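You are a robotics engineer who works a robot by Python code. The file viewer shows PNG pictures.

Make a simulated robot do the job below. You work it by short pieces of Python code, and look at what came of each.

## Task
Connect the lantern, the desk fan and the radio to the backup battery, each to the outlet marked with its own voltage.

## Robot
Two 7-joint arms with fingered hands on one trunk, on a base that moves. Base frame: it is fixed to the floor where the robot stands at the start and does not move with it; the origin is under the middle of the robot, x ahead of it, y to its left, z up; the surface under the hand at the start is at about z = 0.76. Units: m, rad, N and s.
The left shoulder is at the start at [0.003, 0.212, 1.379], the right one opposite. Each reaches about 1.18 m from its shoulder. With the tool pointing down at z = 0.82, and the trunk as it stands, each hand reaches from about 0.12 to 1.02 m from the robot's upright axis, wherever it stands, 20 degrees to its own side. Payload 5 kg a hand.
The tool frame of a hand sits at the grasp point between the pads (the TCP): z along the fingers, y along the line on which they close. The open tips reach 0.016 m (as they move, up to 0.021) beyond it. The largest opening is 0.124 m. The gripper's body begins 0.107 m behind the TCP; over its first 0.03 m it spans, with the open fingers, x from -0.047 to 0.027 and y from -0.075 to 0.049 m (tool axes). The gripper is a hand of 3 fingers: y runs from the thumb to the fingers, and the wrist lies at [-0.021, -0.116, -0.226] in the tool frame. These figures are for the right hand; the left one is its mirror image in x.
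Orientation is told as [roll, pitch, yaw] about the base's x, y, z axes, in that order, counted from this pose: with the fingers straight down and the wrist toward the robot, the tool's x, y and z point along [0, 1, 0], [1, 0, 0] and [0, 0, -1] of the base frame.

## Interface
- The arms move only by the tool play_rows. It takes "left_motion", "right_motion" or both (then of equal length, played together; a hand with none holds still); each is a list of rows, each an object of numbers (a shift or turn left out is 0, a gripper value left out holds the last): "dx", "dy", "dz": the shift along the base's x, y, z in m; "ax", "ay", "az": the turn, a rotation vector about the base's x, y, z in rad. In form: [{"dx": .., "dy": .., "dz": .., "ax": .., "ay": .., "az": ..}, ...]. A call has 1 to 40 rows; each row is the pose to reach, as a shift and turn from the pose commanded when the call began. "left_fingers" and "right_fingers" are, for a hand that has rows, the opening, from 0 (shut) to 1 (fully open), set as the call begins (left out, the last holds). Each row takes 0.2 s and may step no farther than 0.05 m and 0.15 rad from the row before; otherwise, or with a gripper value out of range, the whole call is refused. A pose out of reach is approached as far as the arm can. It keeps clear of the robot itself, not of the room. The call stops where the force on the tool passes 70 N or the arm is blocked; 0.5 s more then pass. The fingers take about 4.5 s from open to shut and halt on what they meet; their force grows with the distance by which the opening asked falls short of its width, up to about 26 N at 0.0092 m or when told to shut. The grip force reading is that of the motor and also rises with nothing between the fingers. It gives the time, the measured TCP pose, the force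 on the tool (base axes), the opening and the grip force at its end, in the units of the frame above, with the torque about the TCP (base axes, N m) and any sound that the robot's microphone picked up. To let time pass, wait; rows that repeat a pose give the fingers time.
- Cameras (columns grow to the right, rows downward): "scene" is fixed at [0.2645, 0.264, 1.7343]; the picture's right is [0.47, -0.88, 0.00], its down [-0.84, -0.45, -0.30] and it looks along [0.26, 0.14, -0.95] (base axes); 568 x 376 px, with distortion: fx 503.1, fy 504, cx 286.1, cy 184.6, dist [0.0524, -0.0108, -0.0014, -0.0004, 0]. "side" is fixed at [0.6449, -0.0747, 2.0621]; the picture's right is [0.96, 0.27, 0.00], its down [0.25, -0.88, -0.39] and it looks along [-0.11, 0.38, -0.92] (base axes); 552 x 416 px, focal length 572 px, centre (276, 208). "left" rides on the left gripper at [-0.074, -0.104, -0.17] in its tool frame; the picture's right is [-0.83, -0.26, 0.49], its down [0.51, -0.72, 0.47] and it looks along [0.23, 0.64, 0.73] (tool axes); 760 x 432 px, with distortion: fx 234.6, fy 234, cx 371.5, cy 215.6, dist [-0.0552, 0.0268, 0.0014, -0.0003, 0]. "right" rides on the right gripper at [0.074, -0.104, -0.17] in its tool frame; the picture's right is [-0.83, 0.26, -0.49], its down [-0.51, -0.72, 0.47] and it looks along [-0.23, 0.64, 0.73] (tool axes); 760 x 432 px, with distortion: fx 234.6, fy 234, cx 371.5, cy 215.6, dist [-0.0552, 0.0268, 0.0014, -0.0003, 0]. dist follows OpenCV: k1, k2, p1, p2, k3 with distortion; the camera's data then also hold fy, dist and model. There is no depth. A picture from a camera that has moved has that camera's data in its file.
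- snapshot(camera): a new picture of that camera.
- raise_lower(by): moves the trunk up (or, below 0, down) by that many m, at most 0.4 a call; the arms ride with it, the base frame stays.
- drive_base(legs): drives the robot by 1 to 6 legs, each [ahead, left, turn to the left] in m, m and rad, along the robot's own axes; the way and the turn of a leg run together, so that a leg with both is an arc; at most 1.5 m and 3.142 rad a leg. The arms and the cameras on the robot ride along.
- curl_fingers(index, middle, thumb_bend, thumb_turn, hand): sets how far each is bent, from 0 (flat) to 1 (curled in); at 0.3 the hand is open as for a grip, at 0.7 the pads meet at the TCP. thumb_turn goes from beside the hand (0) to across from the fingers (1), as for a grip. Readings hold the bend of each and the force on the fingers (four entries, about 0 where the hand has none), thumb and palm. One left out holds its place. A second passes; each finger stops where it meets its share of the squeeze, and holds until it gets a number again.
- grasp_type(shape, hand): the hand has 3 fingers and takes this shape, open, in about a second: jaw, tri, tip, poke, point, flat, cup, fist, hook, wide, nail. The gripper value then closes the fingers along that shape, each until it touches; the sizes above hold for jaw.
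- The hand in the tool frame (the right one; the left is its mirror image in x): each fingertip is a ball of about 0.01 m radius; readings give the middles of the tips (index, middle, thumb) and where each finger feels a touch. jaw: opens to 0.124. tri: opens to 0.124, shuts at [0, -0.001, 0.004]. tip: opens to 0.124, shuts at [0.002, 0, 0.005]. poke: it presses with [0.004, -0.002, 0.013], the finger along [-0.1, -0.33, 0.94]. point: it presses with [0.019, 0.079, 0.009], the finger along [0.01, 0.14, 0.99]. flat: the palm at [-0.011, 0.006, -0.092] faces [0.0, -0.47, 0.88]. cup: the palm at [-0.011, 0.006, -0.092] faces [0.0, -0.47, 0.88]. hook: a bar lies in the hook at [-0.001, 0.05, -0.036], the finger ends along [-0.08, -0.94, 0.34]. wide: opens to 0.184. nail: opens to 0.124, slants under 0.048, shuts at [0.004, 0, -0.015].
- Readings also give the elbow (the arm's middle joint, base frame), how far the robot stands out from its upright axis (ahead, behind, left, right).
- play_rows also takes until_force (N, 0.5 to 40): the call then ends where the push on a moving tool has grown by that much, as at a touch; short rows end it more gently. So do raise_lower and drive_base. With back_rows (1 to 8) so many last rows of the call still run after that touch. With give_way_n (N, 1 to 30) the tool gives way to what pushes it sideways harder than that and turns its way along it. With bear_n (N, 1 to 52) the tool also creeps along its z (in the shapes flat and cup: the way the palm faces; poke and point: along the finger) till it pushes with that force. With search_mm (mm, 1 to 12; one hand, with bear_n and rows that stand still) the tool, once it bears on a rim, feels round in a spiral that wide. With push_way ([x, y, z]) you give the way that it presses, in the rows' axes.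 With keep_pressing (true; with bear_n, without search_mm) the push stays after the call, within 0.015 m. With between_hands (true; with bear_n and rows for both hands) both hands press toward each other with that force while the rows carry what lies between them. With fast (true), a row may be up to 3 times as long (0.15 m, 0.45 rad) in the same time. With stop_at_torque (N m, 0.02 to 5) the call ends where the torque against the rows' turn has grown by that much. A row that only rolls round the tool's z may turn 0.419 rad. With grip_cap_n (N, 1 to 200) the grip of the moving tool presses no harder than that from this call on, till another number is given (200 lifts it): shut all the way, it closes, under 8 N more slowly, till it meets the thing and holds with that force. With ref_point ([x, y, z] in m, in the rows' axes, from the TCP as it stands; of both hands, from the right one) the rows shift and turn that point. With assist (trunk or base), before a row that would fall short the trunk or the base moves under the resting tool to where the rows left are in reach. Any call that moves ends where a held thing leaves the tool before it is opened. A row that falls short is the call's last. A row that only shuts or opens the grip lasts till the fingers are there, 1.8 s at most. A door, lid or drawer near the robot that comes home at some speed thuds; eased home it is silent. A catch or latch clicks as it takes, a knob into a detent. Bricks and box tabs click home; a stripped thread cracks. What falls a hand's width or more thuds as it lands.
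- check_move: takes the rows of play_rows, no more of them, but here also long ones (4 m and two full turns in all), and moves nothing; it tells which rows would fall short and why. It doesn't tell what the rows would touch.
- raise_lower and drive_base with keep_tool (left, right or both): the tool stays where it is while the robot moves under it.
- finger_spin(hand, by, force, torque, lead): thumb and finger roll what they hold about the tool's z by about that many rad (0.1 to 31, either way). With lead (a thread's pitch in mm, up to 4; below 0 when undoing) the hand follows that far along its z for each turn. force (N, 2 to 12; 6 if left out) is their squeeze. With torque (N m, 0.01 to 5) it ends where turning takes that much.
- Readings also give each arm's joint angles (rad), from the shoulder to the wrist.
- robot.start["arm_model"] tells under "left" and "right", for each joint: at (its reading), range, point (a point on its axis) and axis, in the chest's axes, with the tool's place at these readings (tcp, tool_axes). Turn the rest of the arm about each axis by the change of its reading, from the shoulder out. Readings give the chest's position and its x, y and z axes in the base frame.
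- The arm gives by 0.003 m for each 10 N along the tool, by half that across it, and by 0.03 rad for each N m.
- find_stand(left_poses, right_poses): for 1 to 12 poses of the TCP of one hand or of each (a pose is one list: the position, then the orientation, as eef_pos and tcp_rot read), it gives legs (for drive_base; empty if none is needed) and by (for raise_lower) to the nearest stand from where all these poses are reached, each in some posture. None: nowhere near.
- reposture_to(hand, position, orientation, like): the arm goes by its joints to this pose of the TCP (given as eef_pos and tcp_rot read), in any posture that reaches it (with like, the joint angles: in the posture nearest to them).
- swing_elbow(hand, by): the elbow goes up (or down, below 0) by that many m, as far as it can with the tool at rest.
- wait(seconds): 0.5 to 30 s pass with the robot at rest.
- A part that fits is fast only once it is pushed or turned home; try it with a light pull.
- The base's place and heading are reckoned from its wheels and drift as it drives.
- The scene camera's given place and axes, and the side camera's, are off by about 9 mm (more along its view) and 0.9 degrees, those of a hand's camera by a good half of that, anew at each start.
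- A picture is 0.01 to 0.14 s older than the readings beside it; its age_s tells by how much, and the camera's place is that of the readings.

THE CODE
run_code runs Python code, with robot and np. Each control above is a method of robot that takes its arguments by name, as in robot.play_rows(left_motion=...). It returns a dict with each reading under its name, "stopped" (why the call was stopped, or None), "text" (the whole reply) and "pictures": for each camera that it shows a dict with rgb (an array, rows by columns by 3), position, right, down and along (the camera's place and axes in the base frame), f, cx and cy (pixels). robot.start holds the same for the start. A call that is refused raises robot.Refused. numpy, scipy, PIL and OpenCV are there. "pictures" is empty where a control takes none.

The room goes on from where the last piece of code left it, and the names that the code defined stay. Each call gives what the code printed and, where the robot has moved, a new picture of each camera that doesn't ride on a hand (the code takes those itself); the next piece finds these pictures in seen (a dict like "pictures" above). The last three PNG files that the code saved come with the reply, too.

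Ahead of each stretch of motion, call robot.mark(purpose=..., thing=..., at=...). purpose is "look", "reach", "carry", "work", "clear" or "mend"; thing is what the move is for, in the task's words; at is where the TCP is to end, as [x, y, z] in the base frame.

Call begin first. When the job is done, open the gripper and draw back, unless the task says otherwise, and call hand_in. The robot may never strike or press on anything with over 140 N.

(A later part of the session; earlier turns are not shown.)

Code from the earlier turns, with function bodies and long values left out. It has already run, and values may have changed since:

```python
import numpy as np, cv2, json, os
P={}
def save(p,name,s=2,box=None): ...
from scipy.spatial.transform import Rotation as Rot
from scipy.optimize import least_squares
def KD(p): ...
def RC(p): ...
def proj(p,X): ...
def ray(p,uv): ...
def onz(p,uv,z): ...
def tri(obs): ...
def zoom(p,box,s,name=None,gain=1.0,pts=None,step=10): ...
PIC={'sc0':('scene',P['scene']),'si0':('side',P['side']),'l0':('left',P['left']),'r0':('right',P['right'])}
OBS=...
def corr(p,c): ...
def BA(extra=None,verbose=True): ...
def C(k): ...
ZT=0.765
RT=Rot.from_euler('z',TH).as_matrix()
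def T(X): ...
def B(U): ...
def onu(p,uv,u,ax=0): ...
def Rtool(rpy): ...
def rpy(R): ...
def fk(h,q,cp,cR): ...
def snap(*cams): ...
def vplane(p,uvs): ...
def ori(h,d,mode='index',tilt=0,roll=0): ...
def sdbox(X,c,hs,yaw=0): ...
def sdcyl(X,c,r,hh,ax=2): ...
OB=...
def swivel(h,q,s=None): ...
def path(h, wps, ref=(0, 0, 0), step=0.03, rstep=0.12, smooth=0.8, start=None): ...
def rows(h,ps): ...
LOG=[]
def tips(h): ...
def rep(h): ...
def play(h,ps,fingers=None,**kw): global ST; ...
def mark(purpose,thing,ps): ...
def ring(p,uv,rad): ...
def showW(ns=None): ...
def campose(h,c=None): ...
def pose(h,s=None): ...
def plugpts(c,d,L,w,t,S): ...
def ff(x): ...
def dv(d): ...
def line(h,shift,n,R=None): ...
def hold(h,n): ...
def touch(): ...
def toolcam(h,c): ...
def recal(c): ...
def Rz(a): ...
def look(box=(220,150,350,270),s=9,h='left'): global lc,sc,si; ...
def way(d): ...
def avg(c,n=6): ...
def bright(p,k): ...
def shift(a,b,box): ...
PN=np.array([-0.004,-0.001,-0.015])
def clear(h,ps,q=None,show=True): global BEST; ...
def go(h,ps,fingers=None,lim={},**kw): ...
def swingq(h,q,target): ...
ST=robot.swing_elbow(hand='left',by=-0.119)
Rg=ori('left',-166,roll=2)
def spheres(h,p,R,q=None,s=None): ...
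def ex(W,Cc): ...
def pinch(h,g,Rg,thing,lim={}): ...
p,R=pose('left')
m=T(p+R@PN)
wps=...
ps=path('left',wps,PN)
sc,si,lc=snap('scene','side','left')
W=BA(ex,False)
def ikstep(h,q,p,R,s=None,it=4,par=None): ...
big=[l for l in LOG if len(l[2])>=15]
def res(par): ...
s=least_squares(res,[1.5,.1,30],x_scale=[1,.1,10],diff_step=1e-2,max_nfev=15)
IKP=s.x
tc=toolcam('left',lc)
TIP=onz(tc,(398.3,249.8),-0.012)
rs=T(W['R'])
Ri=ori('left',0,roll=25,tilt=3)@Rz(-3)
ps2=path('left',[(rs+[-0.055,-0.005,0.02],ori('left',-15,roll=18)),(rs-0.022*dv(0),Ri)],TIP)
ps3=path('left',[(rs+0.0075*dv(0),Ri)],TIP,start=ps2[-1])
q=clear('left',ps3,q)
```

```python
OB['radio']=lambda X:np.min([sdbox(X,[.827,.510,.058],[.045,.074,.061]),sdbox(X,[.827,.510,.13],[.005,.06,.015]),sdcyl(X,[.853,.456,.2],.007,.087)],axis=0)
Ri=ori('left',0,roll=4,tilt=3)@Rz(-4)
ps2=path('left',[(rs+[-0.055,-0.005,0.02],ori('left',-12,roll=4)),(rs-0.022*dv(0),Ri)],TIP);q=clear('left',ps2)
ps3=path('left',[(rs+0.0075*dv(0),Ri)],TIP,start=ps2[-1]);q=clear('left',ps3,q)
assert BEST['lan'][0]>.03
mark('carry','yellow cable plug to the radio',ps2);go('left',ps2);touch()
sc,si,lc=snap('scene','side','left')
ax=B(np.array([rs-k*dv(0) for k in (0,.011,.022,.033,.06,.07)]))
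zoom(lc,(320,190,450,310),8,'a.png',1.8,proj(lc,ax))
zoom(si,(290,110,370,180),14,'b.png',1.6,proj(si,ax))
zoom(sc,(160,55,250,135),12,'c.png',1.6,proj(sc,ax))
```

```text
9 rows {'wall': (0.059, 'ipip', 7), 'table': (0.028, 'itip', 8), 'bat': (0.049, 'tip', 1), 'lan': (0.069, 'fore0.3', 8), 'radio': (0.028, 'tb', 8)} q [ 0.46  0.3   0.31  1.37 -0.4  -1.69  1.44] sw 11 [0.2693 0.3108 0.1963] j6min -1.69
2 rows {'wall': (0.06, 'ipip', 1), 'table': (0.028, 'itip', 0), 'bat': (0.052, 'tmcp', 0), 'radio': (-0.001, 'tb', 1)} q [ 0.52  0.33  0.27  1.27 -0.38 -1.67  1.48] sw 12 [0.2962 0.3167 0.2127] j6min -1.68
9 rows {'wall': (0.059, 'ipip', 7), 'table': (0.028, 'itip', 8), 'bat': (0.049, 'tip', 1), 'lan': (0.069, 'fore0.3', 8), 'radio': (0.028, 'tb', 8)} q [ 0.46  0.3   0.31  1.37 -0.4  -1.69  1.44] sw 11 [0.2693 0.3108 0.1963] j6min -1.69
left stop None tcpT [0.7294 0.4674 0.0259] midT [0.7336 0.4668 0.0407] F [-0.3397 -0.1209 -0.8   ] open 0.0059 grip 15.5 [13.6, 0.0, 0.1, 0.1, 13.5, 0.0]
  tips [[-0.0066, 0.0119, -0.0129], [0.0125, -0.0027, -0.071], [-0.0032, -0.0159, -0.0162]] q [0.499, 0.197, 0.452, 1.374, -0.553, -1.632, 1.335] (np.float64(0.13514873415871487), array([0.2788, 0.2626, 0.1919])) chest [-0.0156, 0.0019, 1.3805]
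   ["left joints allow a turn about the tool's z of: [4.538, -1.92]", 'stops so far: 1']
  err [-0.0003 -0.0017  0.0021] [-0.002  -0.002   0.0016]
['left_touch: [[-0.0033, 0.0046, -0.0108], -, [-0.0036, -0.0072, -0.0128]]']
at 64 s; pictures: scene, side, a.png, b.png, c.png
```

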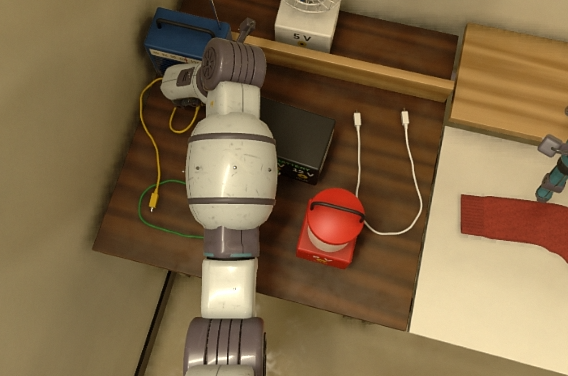

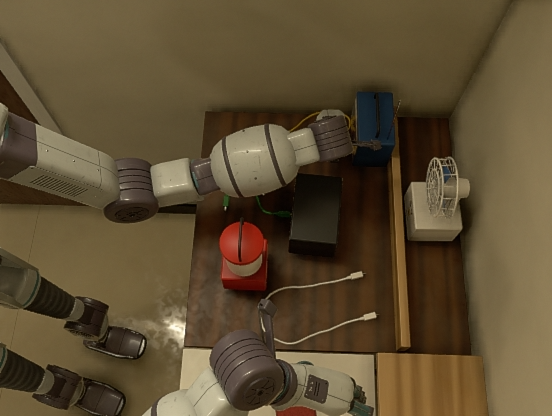

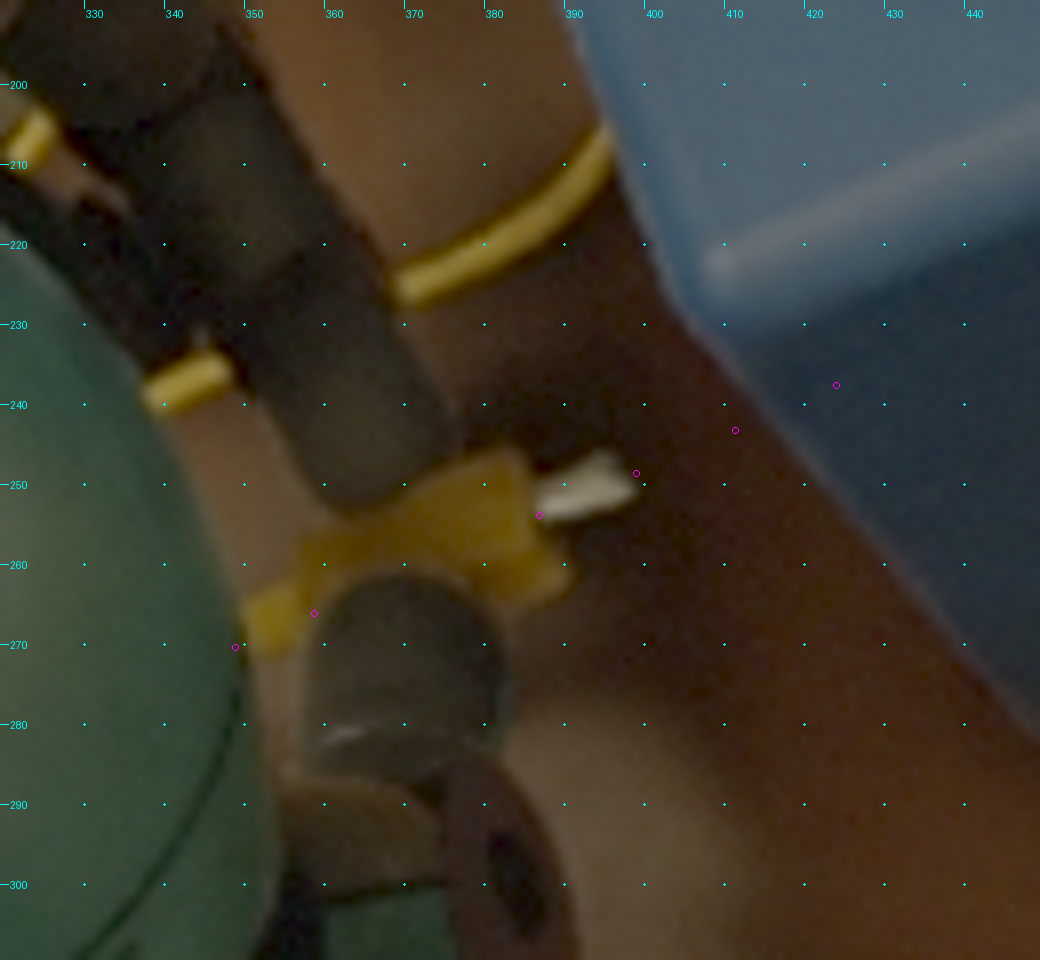

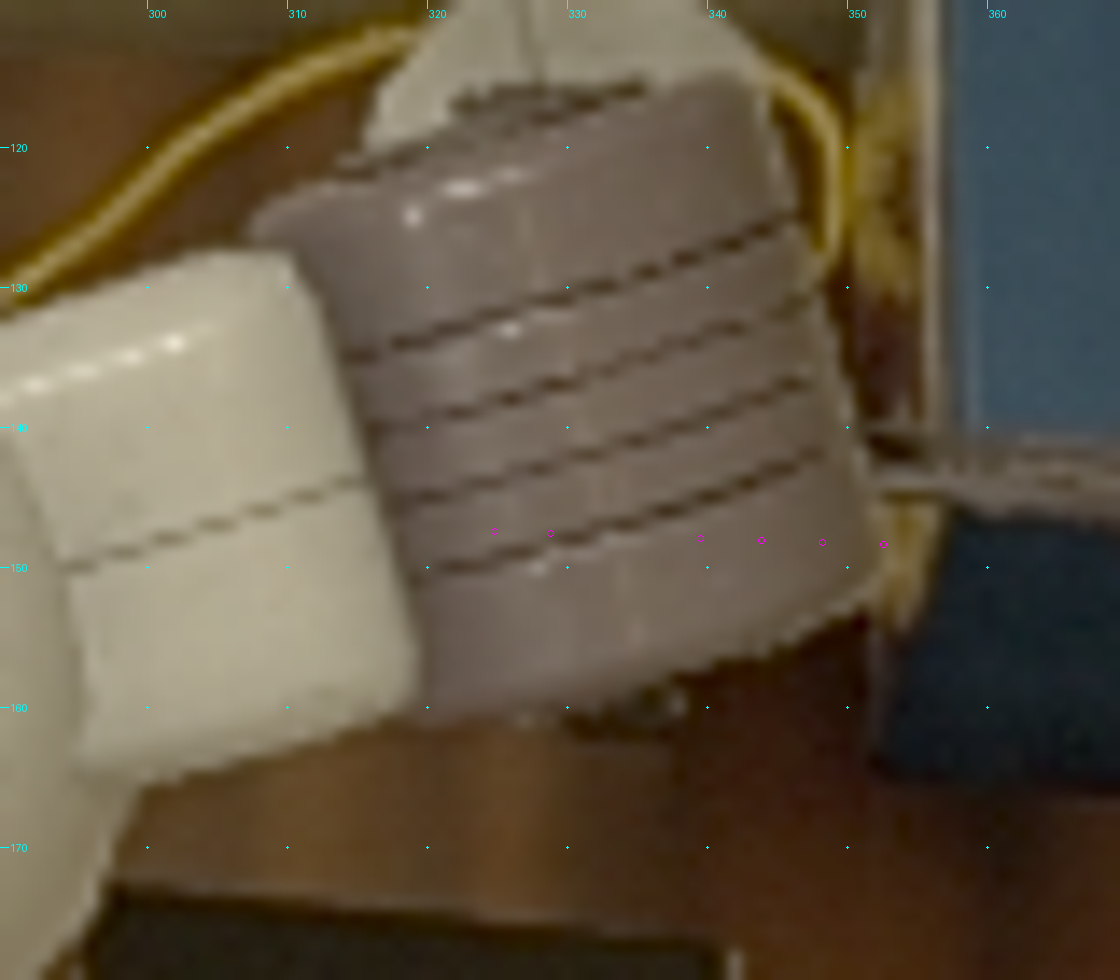

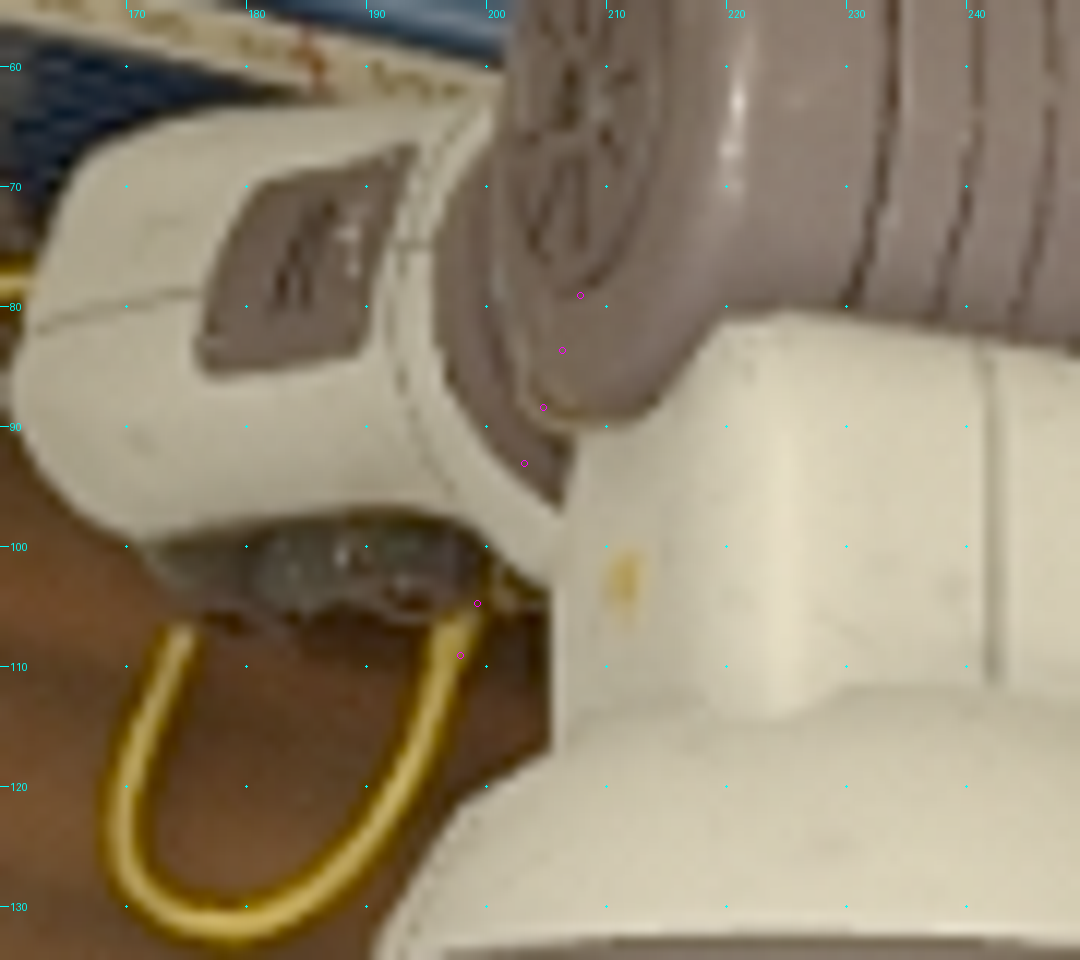

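```python
_clear=clear
def clear(h,ps,q=None,show=True):
    global BEST,IKP
    keep=IKP;IKP=np.array([1,0,0]);_clear(h,ps,q,show);b=BEST;IKP=keep
    q=_clear(h,ps,q,show);BEST={k:min(b[k],BEST[k]) for k in b};return q
def tipT(h):
    p,R=pose(h);return T(p+R@TIP)
def approach(h,sock,d,thing):
    p,R=pose(h);t=T(p+R@TIP);s0=(t-sock)@dv(d);lat=t-sock-s0*dv(d)
    ss=[s for s in (-.016,-.010,-.006) if s>s0+.002]+[-.003,-.001,.001,.003,.005,.007,.009]
    ps=[(B(sock+s*dv(d)+lat*max(0,1-(i+1)/2))-R@TIP,R) for i,s in enumerate(ss)]
    mark('work',thing,ps);play(h,ps,until_force=4);touch()
    e=(tipT(h)-sock)@Rz(d);print('depth,lat,z',e);return e
e=approach('left',rs,0,'yellow cable plug into the radio')
a0=snap('left');zoom(a0,(320,190,450,310),8,'a.png',1.8)
if e[0]>0.003:
    play('left',line('left',dv(0)*0.012,10),until_force=13);touch();print((tipT('left')-rs))
    a1=snap('left');zoom(a1,(320,190,450,310),8,'b.png',1.8)
```

```text
left stop stopped in row 8 (left hand): the force on the tool changed by as much as was asked; the commanded pose now lies on the row's line, as far along as the tool got tcpT [0.7526 0.4702 0.0217] midT [0.7569 0.4699 0.0377] F [-0.9703 -0.1687 -0.3   ] open 0.0071 grip 16.3 [14.8, 0.0, 0.0, 0.0, 15.0, 0.0]
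  tips [[-0.0064, 0.0124, -0.015], [0.0125, -0.0027, -0.071], [-0.0038, -0.016, -0.0164]] q [0.55, 0.213, 0.443, 1.288, -0.56, -1.6, 1.351] (np.float64(-0.30665117887362575), array([0.3008, 0.2641, 0.2044])) chest [-0.0152, 0.0016, 1.3805]
   ["left joints allow a turn about the tool's z of: [3.665, -1.571]", 'stops so far: 1', "stopped in row 8 (left hand): the force on the tool changed by as much as was asked; the commanded pose now lies on the row's line, as far along as the tool got"]
  err [-0.0081  0.0012 -0.002 ] [ 0.0011 -0.0013 -0.0025]
['left_touch: [[-0.0033, 0.0052, -0.0114], -, [-0.0028, -0.0083, -0.0131]]']
depth,lat,z [ 0.0009  0.0011 -0.002 ]
at 67 s; pictures: scene, side, a.png
```

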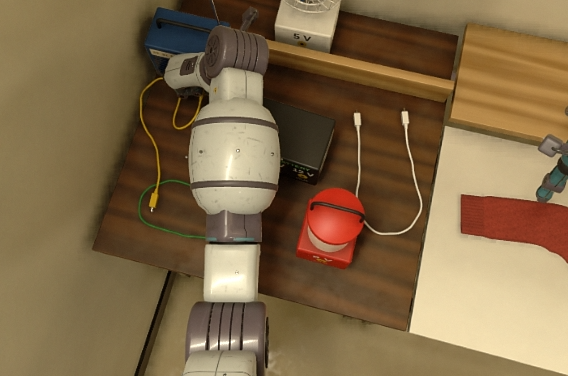

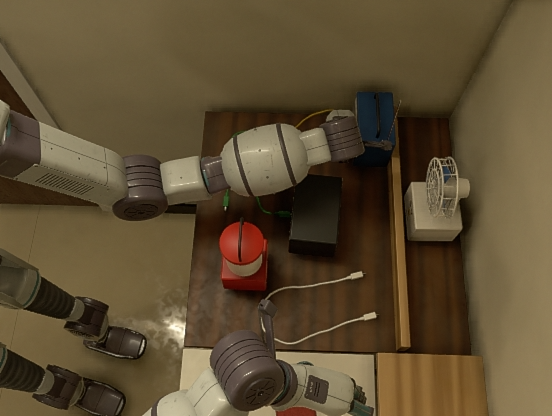

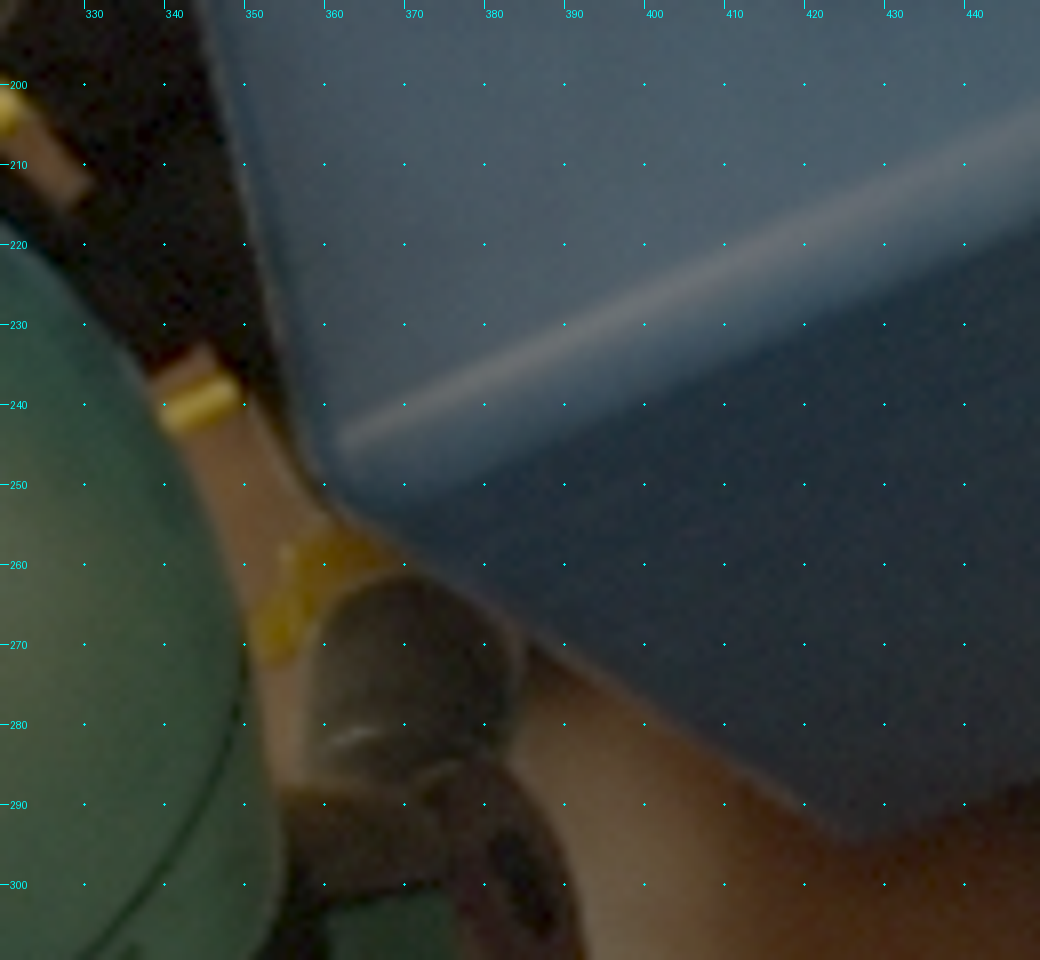

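```python
CMD={'left':pose('left'),'right':pose('right')}
def rows(h,ps):
    p0,Rs=CMD[h];out=[]
    for p,R in ps:
        v=np.r_[p-p0,Rot.from_matrix(R@Rs.T).as_rotvec()]
        out.append(dict(zip(['dx','dy','dz','ax','ay','az'],map(float,v))))
    return out
def upd(h,ps,c0,kw):
    p,R=pose(h);F=np.linalg.norm(ST[h+'_force'])
    if any(k in kw for k in('bear_n','give_way_n')):
        w=np.array(kw.get('push_way',R[:,2]));c=ps[-1][0]
        CMD[h]=(c+w*((p-c)@w-0.00028*np.array(ST[h+'_force'])@w) if 'search_mm' not in kw else p-0.00028*np.array(ST[h+'_force']),ps[-1][1])
    elif ST['stopped']:
        L=[c0]+list(ps);best=None
        for (a,Ra),(b,Rb) in zip(L[:-1],L[1:]):
            t=np.clip((p-a)@(b-a)/max((b-a)@(b-a),1e-12),0,1);x=a+t*(b-a);dd=np.linalg.norm(x-p)
            if best is None or dd<best[0]:best=(dd,x,Rb)
        CMD[h]=(best[1],best[2]) if 'row\'s line' in ST['stopped'] else (p,R)
    else:
        c,Rc=ps[-1];k=0.25 if F<1.5 else 0
        CMD[h]=(c+k*(p-c),Rot.from_rotvec(k*Rot.from_matrix(R@Rc.T).as_rotvec()).as_matrix()@Rc)
    print('  err',(p-ps[-1][0])@RT,Rot.from_matrix(R@ps[-1][1].T).as_rotvec()@RT)
def rep(h):
    p,R=pose(h)
    print(h,'t',ST['time'],'stop',(ST['stopped'] or '')[:75],'| mid',T(p+R@tips(h)),'F',(np.array(ST[h+'_force'])@RT).round(1),'open',ST[h+'_opening'],ST[h+'_finger forces'])
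    sw=swivel(h,ST[h+'_joint angles']);print('  q',ST[h+'_joint angles'],'sw %.0f'%sw[0],sw[1])
    ext=[l for l in ST['text'].split('\n') if not l.startswith(('left_','right_','time','trunk','robot x','stands','chest','stopped in','left joints','right joints','stops so far: 1'))]
    if ext:print('  ',ext)
def play(h,ps,fingers=None,**kw):
    global ST
    a={h+'_motion':rows(h,ps)};c0=CMD[h]
    if fingers is not None:a[h+'_fingers']=float(fingers)
    s0=ST;ST=robot.play_rows(**a,**kw);LOG.append((h,s0,ps,ST));rep(h);upd(h,ps,c0,kw);return ST
def hold(h,n): return [CMD[h]]*n
def line(h,shift,n):
    p,R=CMD[h];return [(p+RT@np.array(shift)*(i+1)/n,R) for i in range(n)]
def approach(h,sock,d,thing,ss=None,f=4):
    p,R=CMD[h];t=T(p+R@TIP);s0=(t-sock)@dv(d);lat=t-sock-s0*dv(d)
    ss=ss or [s for s in (-.016,-.010,-.006) if s>s0+.002]+[-.003,-.001,.001,.003,.005,.007,.009]
    ps=[(B(sock+s*dv(d)+lat*max(0,1-(i+1)/2))-R@TIP,R) for i,s in enumerate(ss)]
    mark('work',thing,ps);play(h,ps,until_force=f);touch()
    e=(tipT(h)-sock)@Rz(d);print('depth,lat,z',e);return e
e=approach('left',rs,0,'yellow cable plug into the radio',[0,0,.001,.002,.0035,.005,.0065,.008],5)
a0=snap('left');zoom(a0,(320,190,450,310),8,'a.png',1.8)
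```

```text
left t 68.4 stop stopped in row 7 (left hand): the force on the tool changed by as much as w | mid [0.7576 0.4678 0.0396] F [-1.8 -0.2 -0.3] open 0.0071 [14.5, 0.0, 0.0, 0.0, 14.9, 0.0]
  q [0.552, 0.211, 0.443, 1.292, -0.562, -1.604, 1.349] sw -0 [0.3012 0.263  0.2047]
  err [-0.0063 -0.0009 -0.0003] [ 0.0002  0.     -0.001 ]
['left_touch: [[-0.0033, 0.0043, -0.0123], -, [-0.0043, -0.0089, -0.0135]]']
depth,lat,z [ 0.0017 -0.0009 -0.0003]
at 68 s; pictures: scene, side, a.png
```

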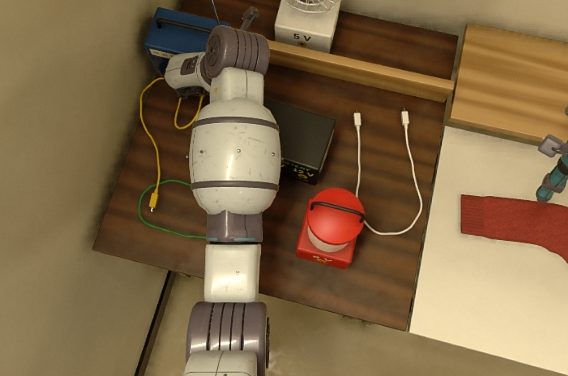

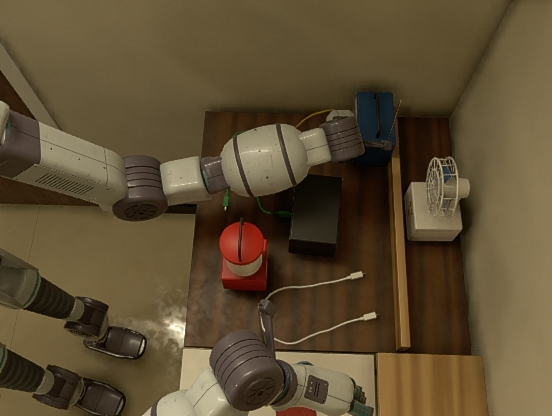

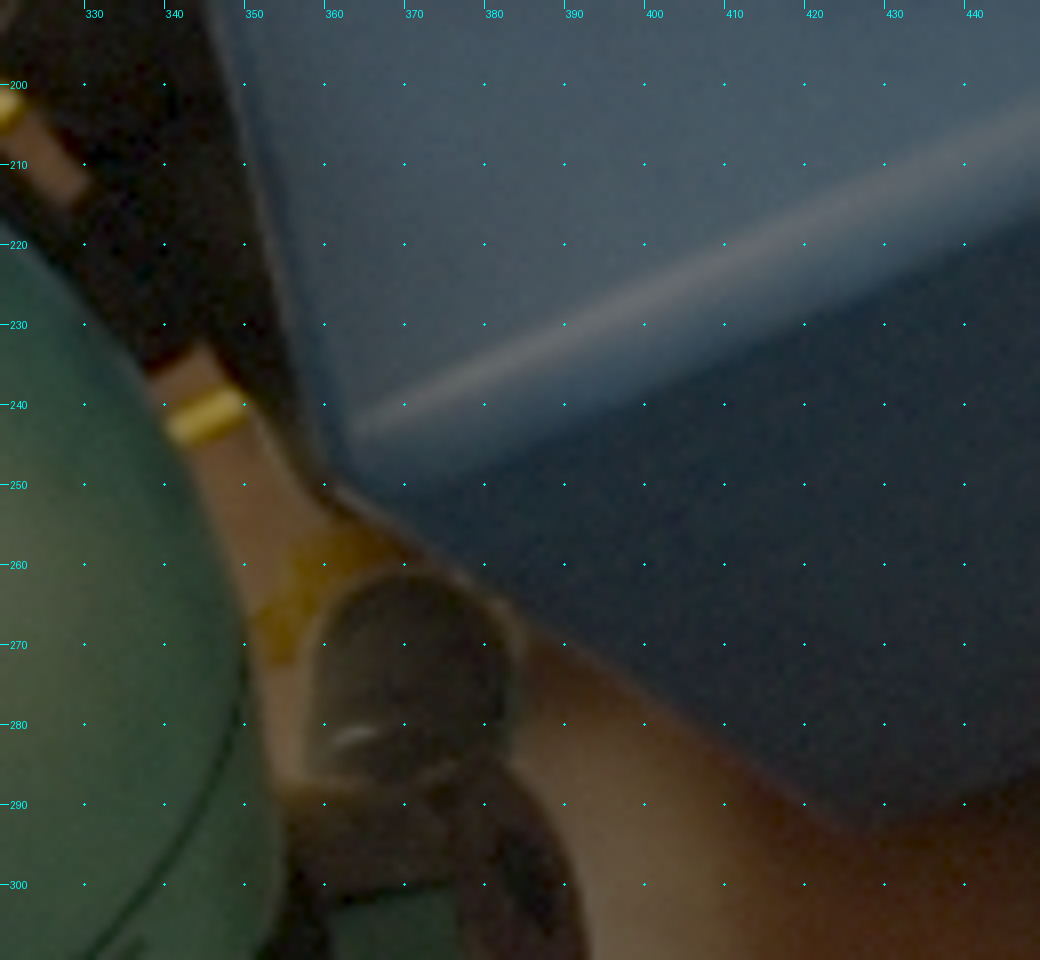

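```python
print(T(onz(a0,(428,295.5),ZT-.002)),T(onz(a0,(364,243.5),ZT+.117)),T(onz(lc,(409,223),ZT+.117)))
play('left',line('left',[0.010,0.0005,0],10),until_force=13);touch();print((tipT('left')-rs))
sc,si,a1=snap('scene','side','left');zoom(a1,(320,190,450,310),8,'b.png',1.8)
print(shift(P['side'],si,(352,85,398,112)))
```

```text
[ 0.7859  0.4337 -0.002 ] [0.7877 0.4378 0.117 ] [0.7862 0.4384 0.117 ]
left t 70.8 stop  | mid [0.7612 0.4696 0.0408] F [-13.8  -0.5   2.1] open 0.007 [14.1, 0.1, 0.0, 0.1, 14.1, 0.0]
  q [0.567, 0.216, 0.442, 1.267, -0.564, -1.595, 1.356] sw -1 [0.3059 0.2635 0.2087]
  err [-0.0049  0.0002  0.0009] [-0.0001 -0.003   0.0019]
['left_touch: [[-0.0031, 0.0046, -0.0114], -, [-0.0008, -0.0081, -0.0147]]']
[0.0067 0.0007 0.001 ]
[0.1007 0.216 ]
at 71 s; pictures: scene, side, b.png
```

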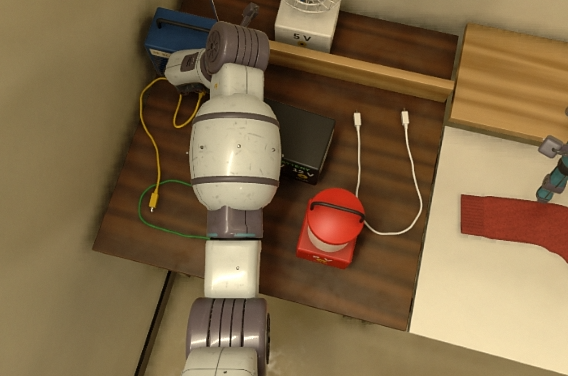

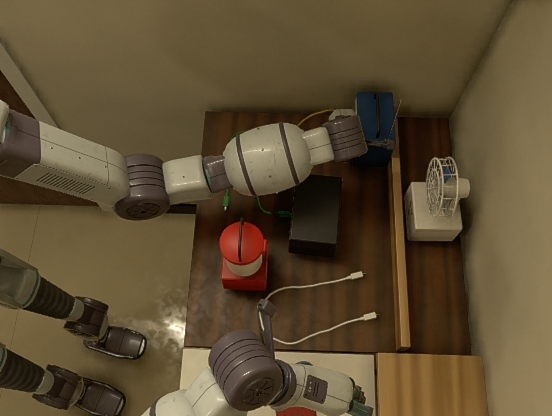

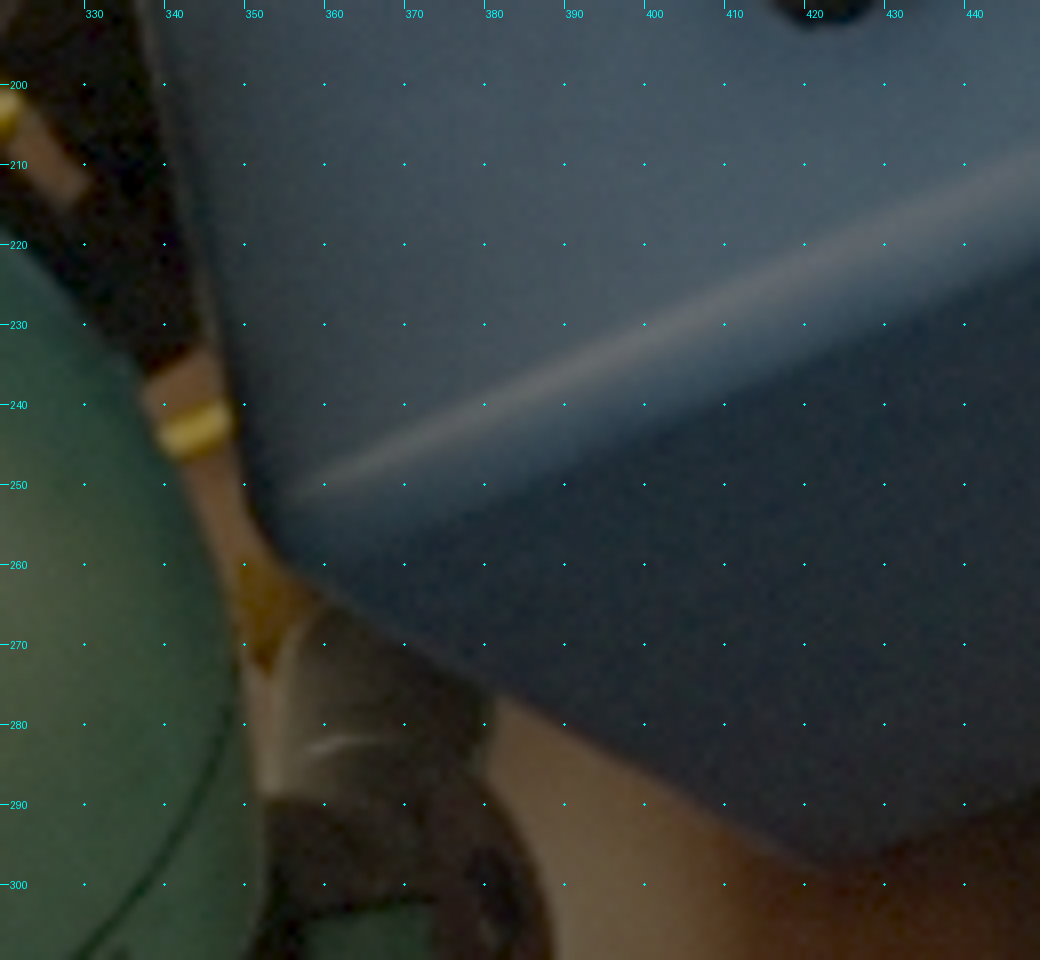

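```python
l9=C('l9');l4=C('l4');l3=C('l3')
for uv in [(370,183.2),(410,183.4),(445,183.5)]:print(T(onz(l9,uv,ZT-.0035)))
for u in (.780,.782,.784,.786):print(onu(l9,(419.4,166.6),u),onu(C('sc0'),OBS['R']['sc0'],u),onu(C('l0'),OBS['R']['l0'],u))
for uv in [(390,188),(420,169),(445,153.5)]:print(T(onz(l3,uv,ZT-.0035)))
print(T(tri([(C(k),uv) for k,uv in OBS['R'].items()])[0]))
zoom(l9,(400,150,445,190),24,'a.png',1.3,None,5)
zoom(l4,(388,105,433,145),24,'b.png',1.3,None,5)
print(ST['left_moment'],ST['left_force'],ST['left_fingertips'])
for h,s0,ps_,s1 in LOG[-3:]+LOG[7:12]:
    p,R=pose(h,s1);print(s1['time'],np.array(s1['left_force'])@R,np.array(s1['left_moment'])@R)
```

```text
[ 0.785   0.572  -0.0035]
[ 0.7843  0.4984 -0.0035]
[ 0.784   0.4464 -0.0035]
[0.78   0.4655 0.0395] [0.78   0.4653 0.0403] [0.78   0.4652 0.0408]
[0.782  0.4671 0.037 ] [0.782  0.4665 0.0362] [0.782  0.4657 0.0382]
[0.784  0.4687 0.0345] [0.784  0.4678 0.0321] [0.784  0.4661 0.0357]
[0.786  0.4702 0.0319] [0.786 0.469 0.028] [0.786  0.4666 0.0331]
[ 0.6327  0.2719 -0.0035]
[ 0.6291  0.2353 -0.0035]
[ 0.6259  0.2067 -0.0035]
[0.7801 0.4654 0.04  ]
[0.07, -0.19, -0.02] [-13.3, -3.9, 2.1] [[-0.0064, 0.0124, -0.015], [0.0125, -0.0027, -0.071], [-0.0007, -0.0156, -0.017]]
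66.5 [ 0.994  -0.0794  0.2562] [-0.0216  0.004   0.0109]
68.4 [ 1.8153 -0.0211  0.2101] [-0.0333 -0.0196  0.0333]
70.8 [13.7132  0.2631 -2.8965] [-0.0057 -0.2004  0.0349]
20.0 [ 0.9046  0.0877 -0.9869] [-0.0466 -0.0743 -0.0007]
21.4 [ 6.3175  1.309  -0.8035] [ 0.0447 -0.1075  0.0232]
23.5 [ 4.1294 -0.9827 -2.4985] [-0.0109 -0.0821  0.0291]
40.1 [8.5568 0.5422 0.432 ] [ 0.0478 -0.2557 -0.0354]
41.9 [-7.572  -1.6696  0.8704] [-0.0198  0.0634  0.0299]
at 71 s; pictures: a.png, b.png
```

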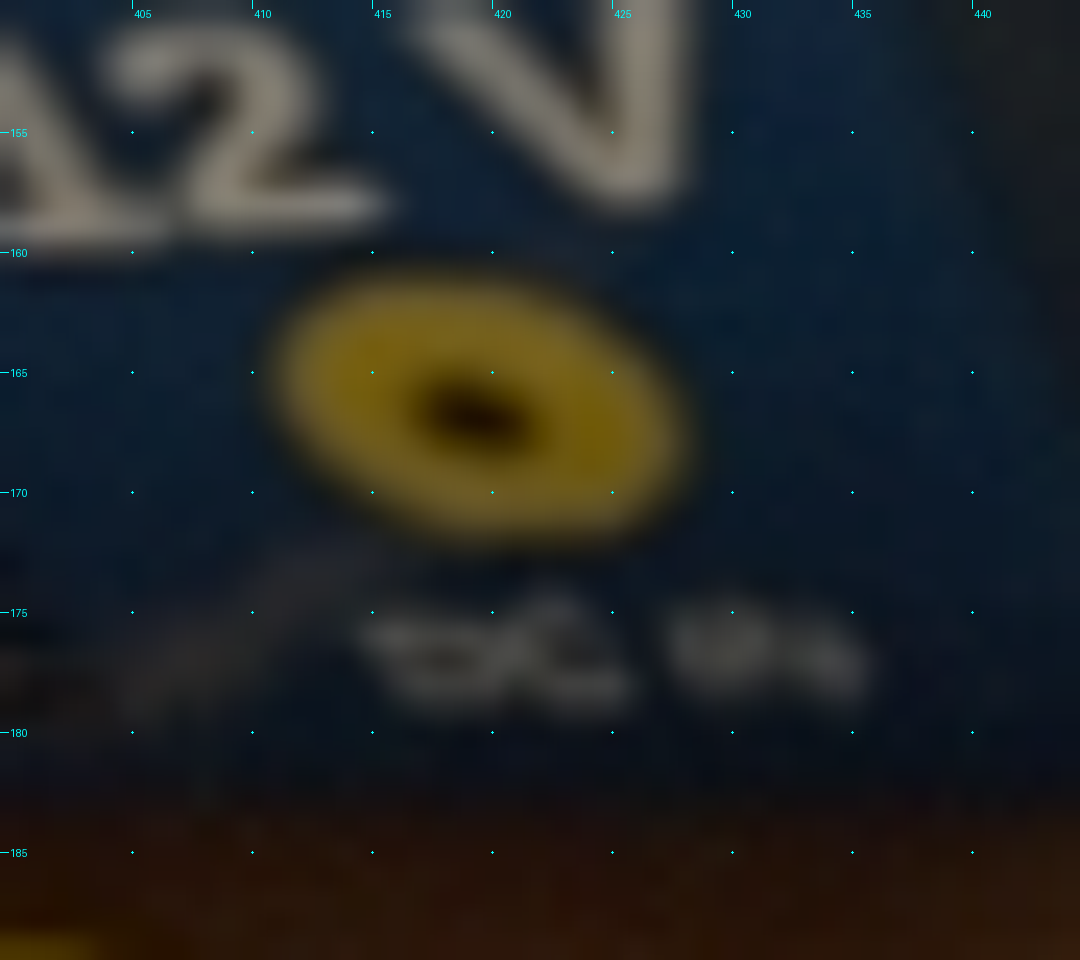

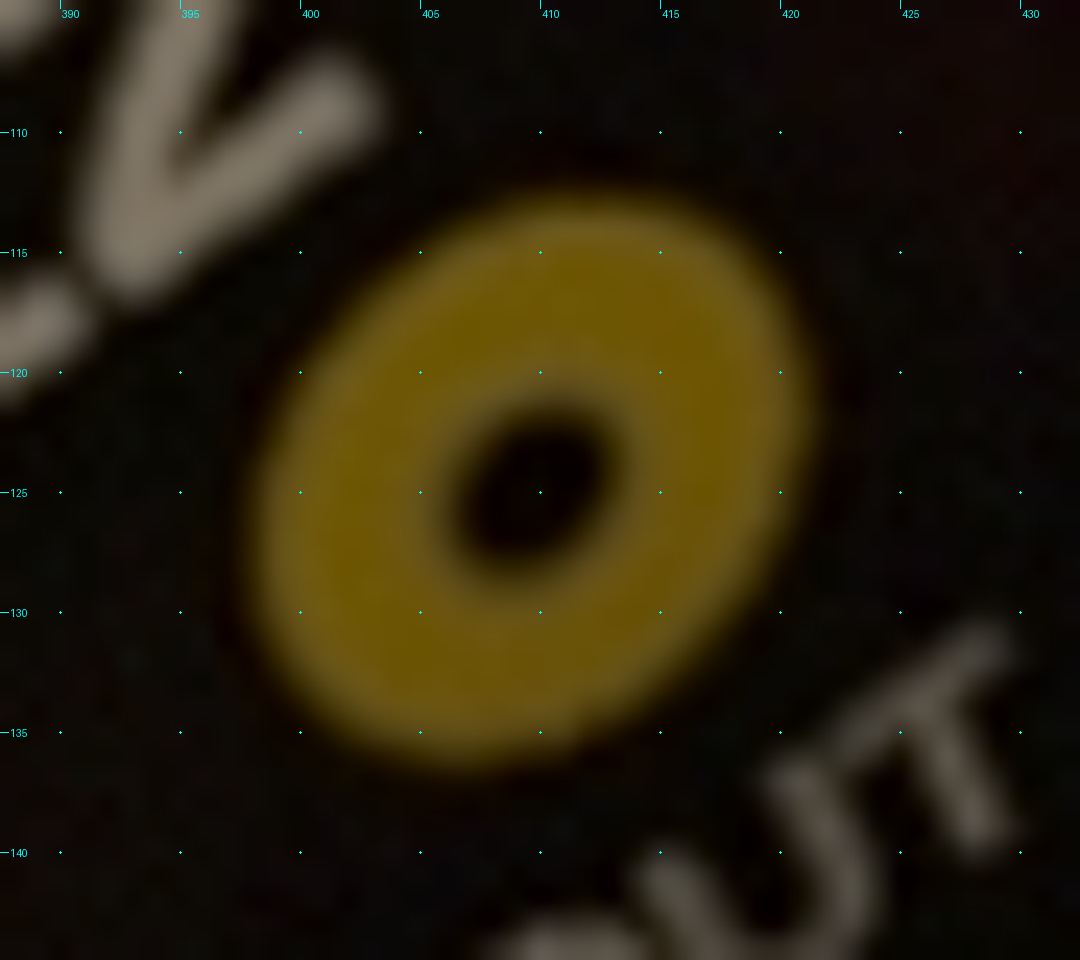

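```python
rs=np.array([0.7805,0.4657,0.0398])
e=approach('left',rs,0,'yellow cable plug into the radio',[0.004,0.002,.003,.0045,.006,.0075,.009,.0105,.012],22)
sc,si,a1=snap('scene','side','left');zoom(a1,(320,190,450,310),8,'b.png',1.8)
p,R=pose('left');print(np.array(ST['left_force'])@R,np.array(ST['left_moment'])@R)
```

```text
left t 73.2 stop  | mid [0.7625 0.467  0.0428] F [-10.8   0.9   1.5] open 0.0068 [14.8, 0.1, 0.0, 0.0, 14.0, 0.0]
  q [0.567, 0.213, 0.442, 1.271, -0.567, -1.6, 1.354] sw -1 [0.3056 0.2622 0.2084]
  err [-0.0036 -0.0001  0.0008] [ 0.     -0.0008  0.0025]
['left_touch: [[-0.0041, 0.0049, -0.0139], -, [-0.0017, -0.0085, -0.0164]]']
depth,lat,z [ 0.0084 -0.0001  0.0008]
[10.6305  1.5116 -2.1651] [ 0.0415 -0.154   0.0194]
at 73 s; pictures: scene, side, b.png
```

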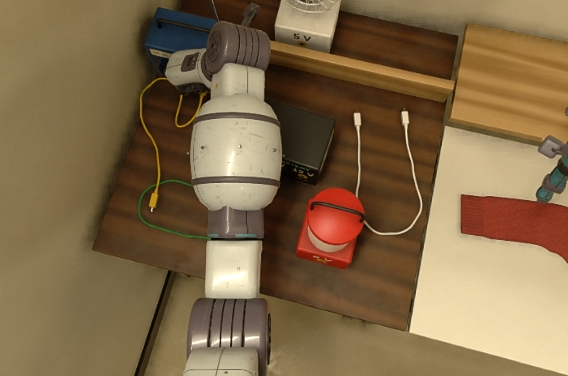

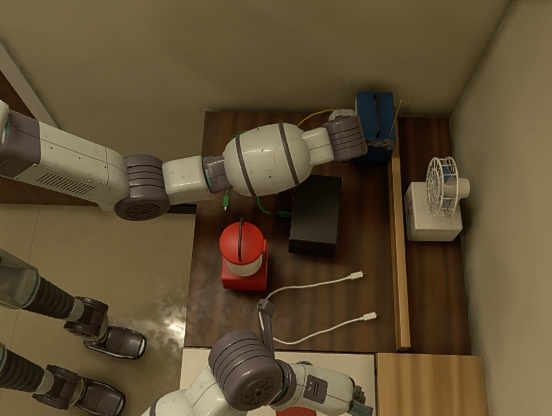

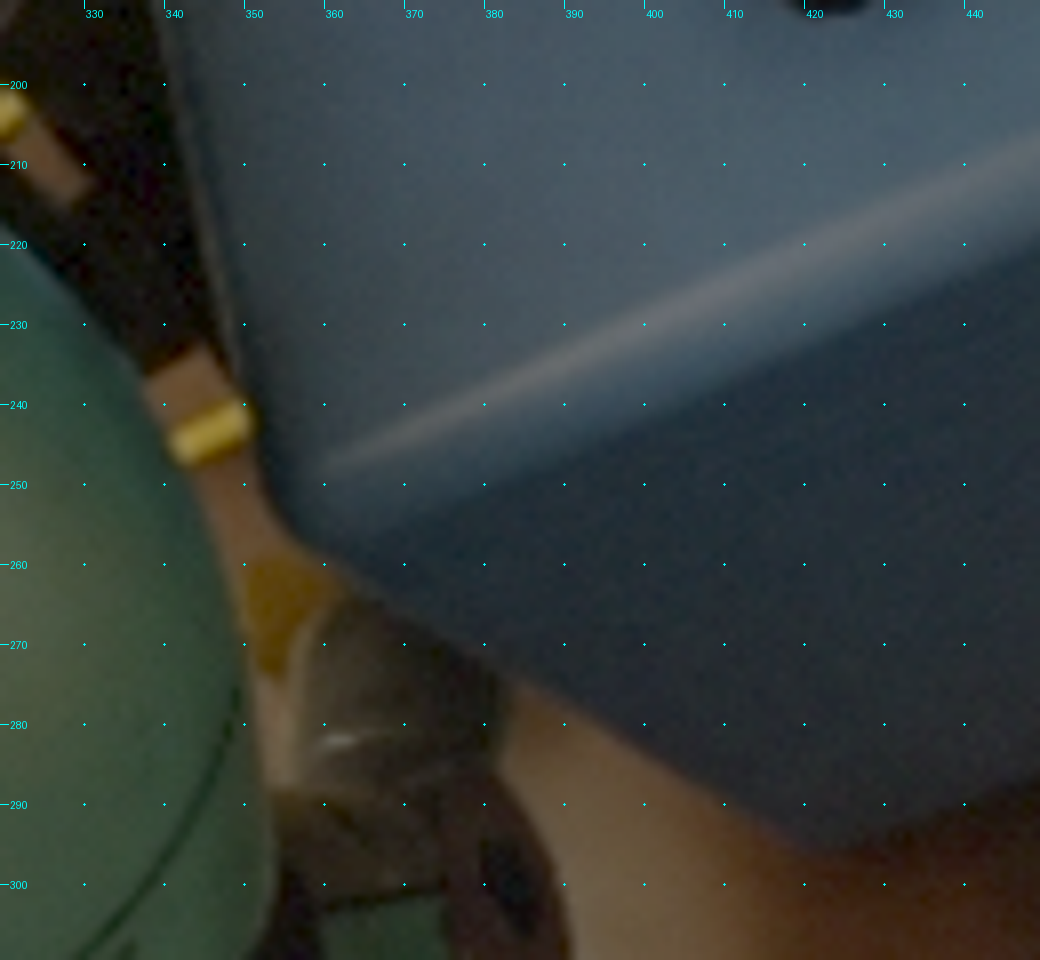

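```python
play('left',line('left',[-0.007,0,0],5));touch();print(tipT('left')-rs)
sc,si,a1=snap('scene','side','left');zoom(a1,(320,190,450,310),8,'b.png',1.8)
```

```text
left t 74.2 stop  | mid [0.7608 0.4631 0.0418] F [-0.  -0.4  0.1] open 0.0064 [13.7, 0.0, 0.1, 0.1, 13.8, 0.0]
  q [0.559, 0.209, 0.443, 1.286, -0.565, -1.604, 1.349] sw -1 [0.3043 0.2599 0.2064]
  err [ 0.0007 -0.0031 -0.0004] [-0.0021  0.0007  0.0006]
['left_touch: [[-0.0055, 0.0044, -0.0142], -, [-0.0028, -0.0099, -0.0161]]']
[ 0.0057 -0.0031 -0.0004]
at 74 s; pictures: scene, side, b.png
```

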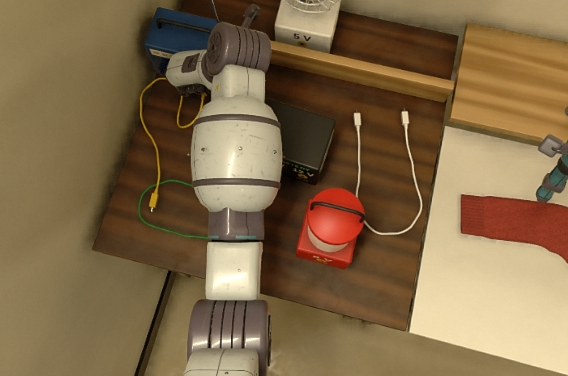

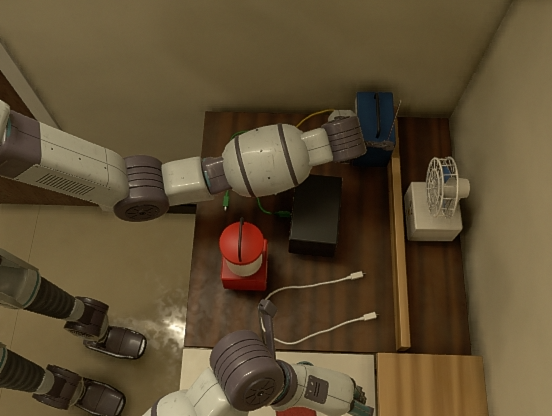

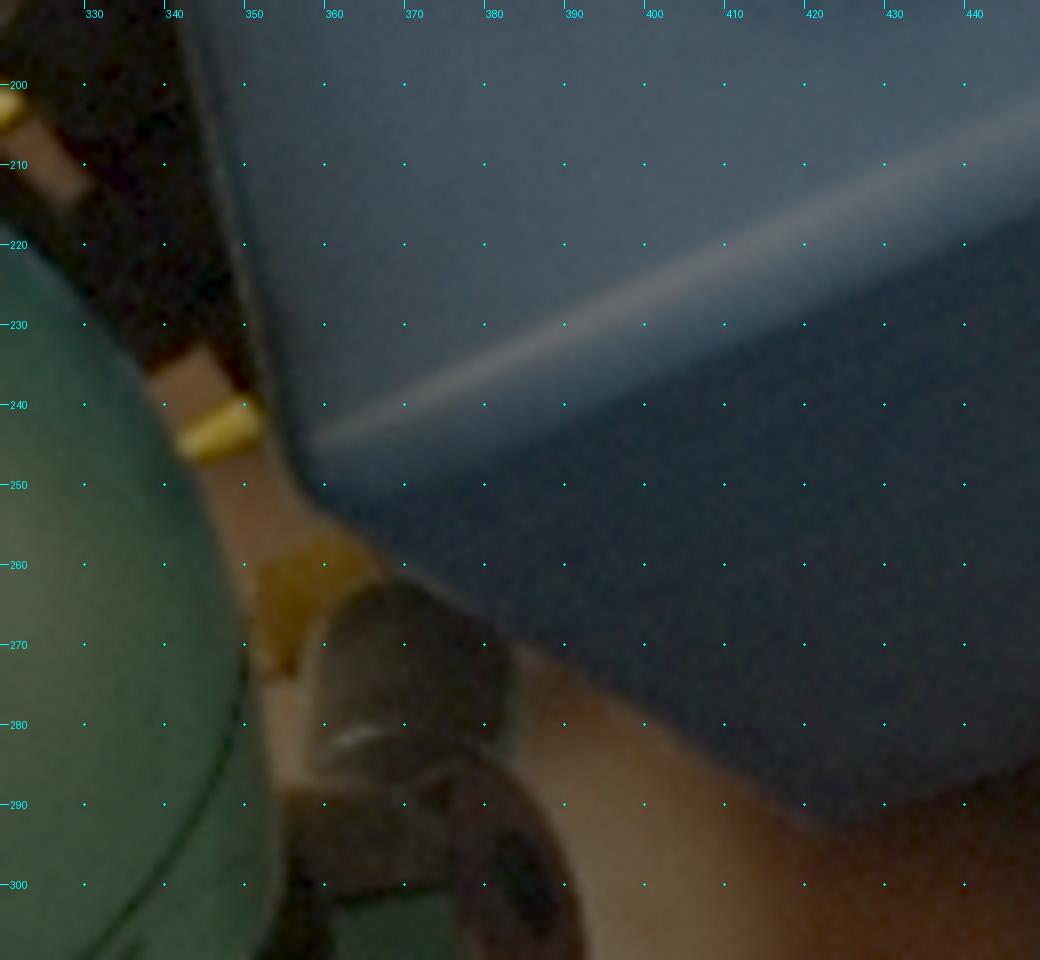

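```python
p,R=CMD['left'];ps=[(p+RT@np.array([-s,0,0]),R) for s in (.001,.002,.003,.004,.006,.009,.013,.017,.021,.024)]
play('left',ps,until_force=3);touch();print(tipT('left')-rs)
sc,si,lc=snap('scene','side','left')
ax=B(np.array([rs-k*dv(0) for k in (0,.011,.022,.033,.06,.07)]))
zoom(lc,(330,210,440,300),11,'b.png',1.8,proj(lc,ax))
```

```text
left t 76.6 stop  | mid [0.7362 0.4664 0.041 ] F [-0.3  0.8  0.5] open 0.0064 [13.7, 0.1, 0.0, 0.1, 13.9, 0.1]
  q [0.508, 0.194, 0.457, 1.367, -0.56, -1.625, 1.33] sw -0 [0.2823 0.2587 0.1938]
  err [ 0.0005  0.0003 -0.001 ] [ 0.0004 -0.0005  0.0004]
['left_touch: [[-0.0065, 0.0043, -0.0148], -, [-0.0031, -0.008, -0.0151]]']
[-0.0183 -0.0005 -0.0011]
at 77 s; pictures: scene, side, b.png
```

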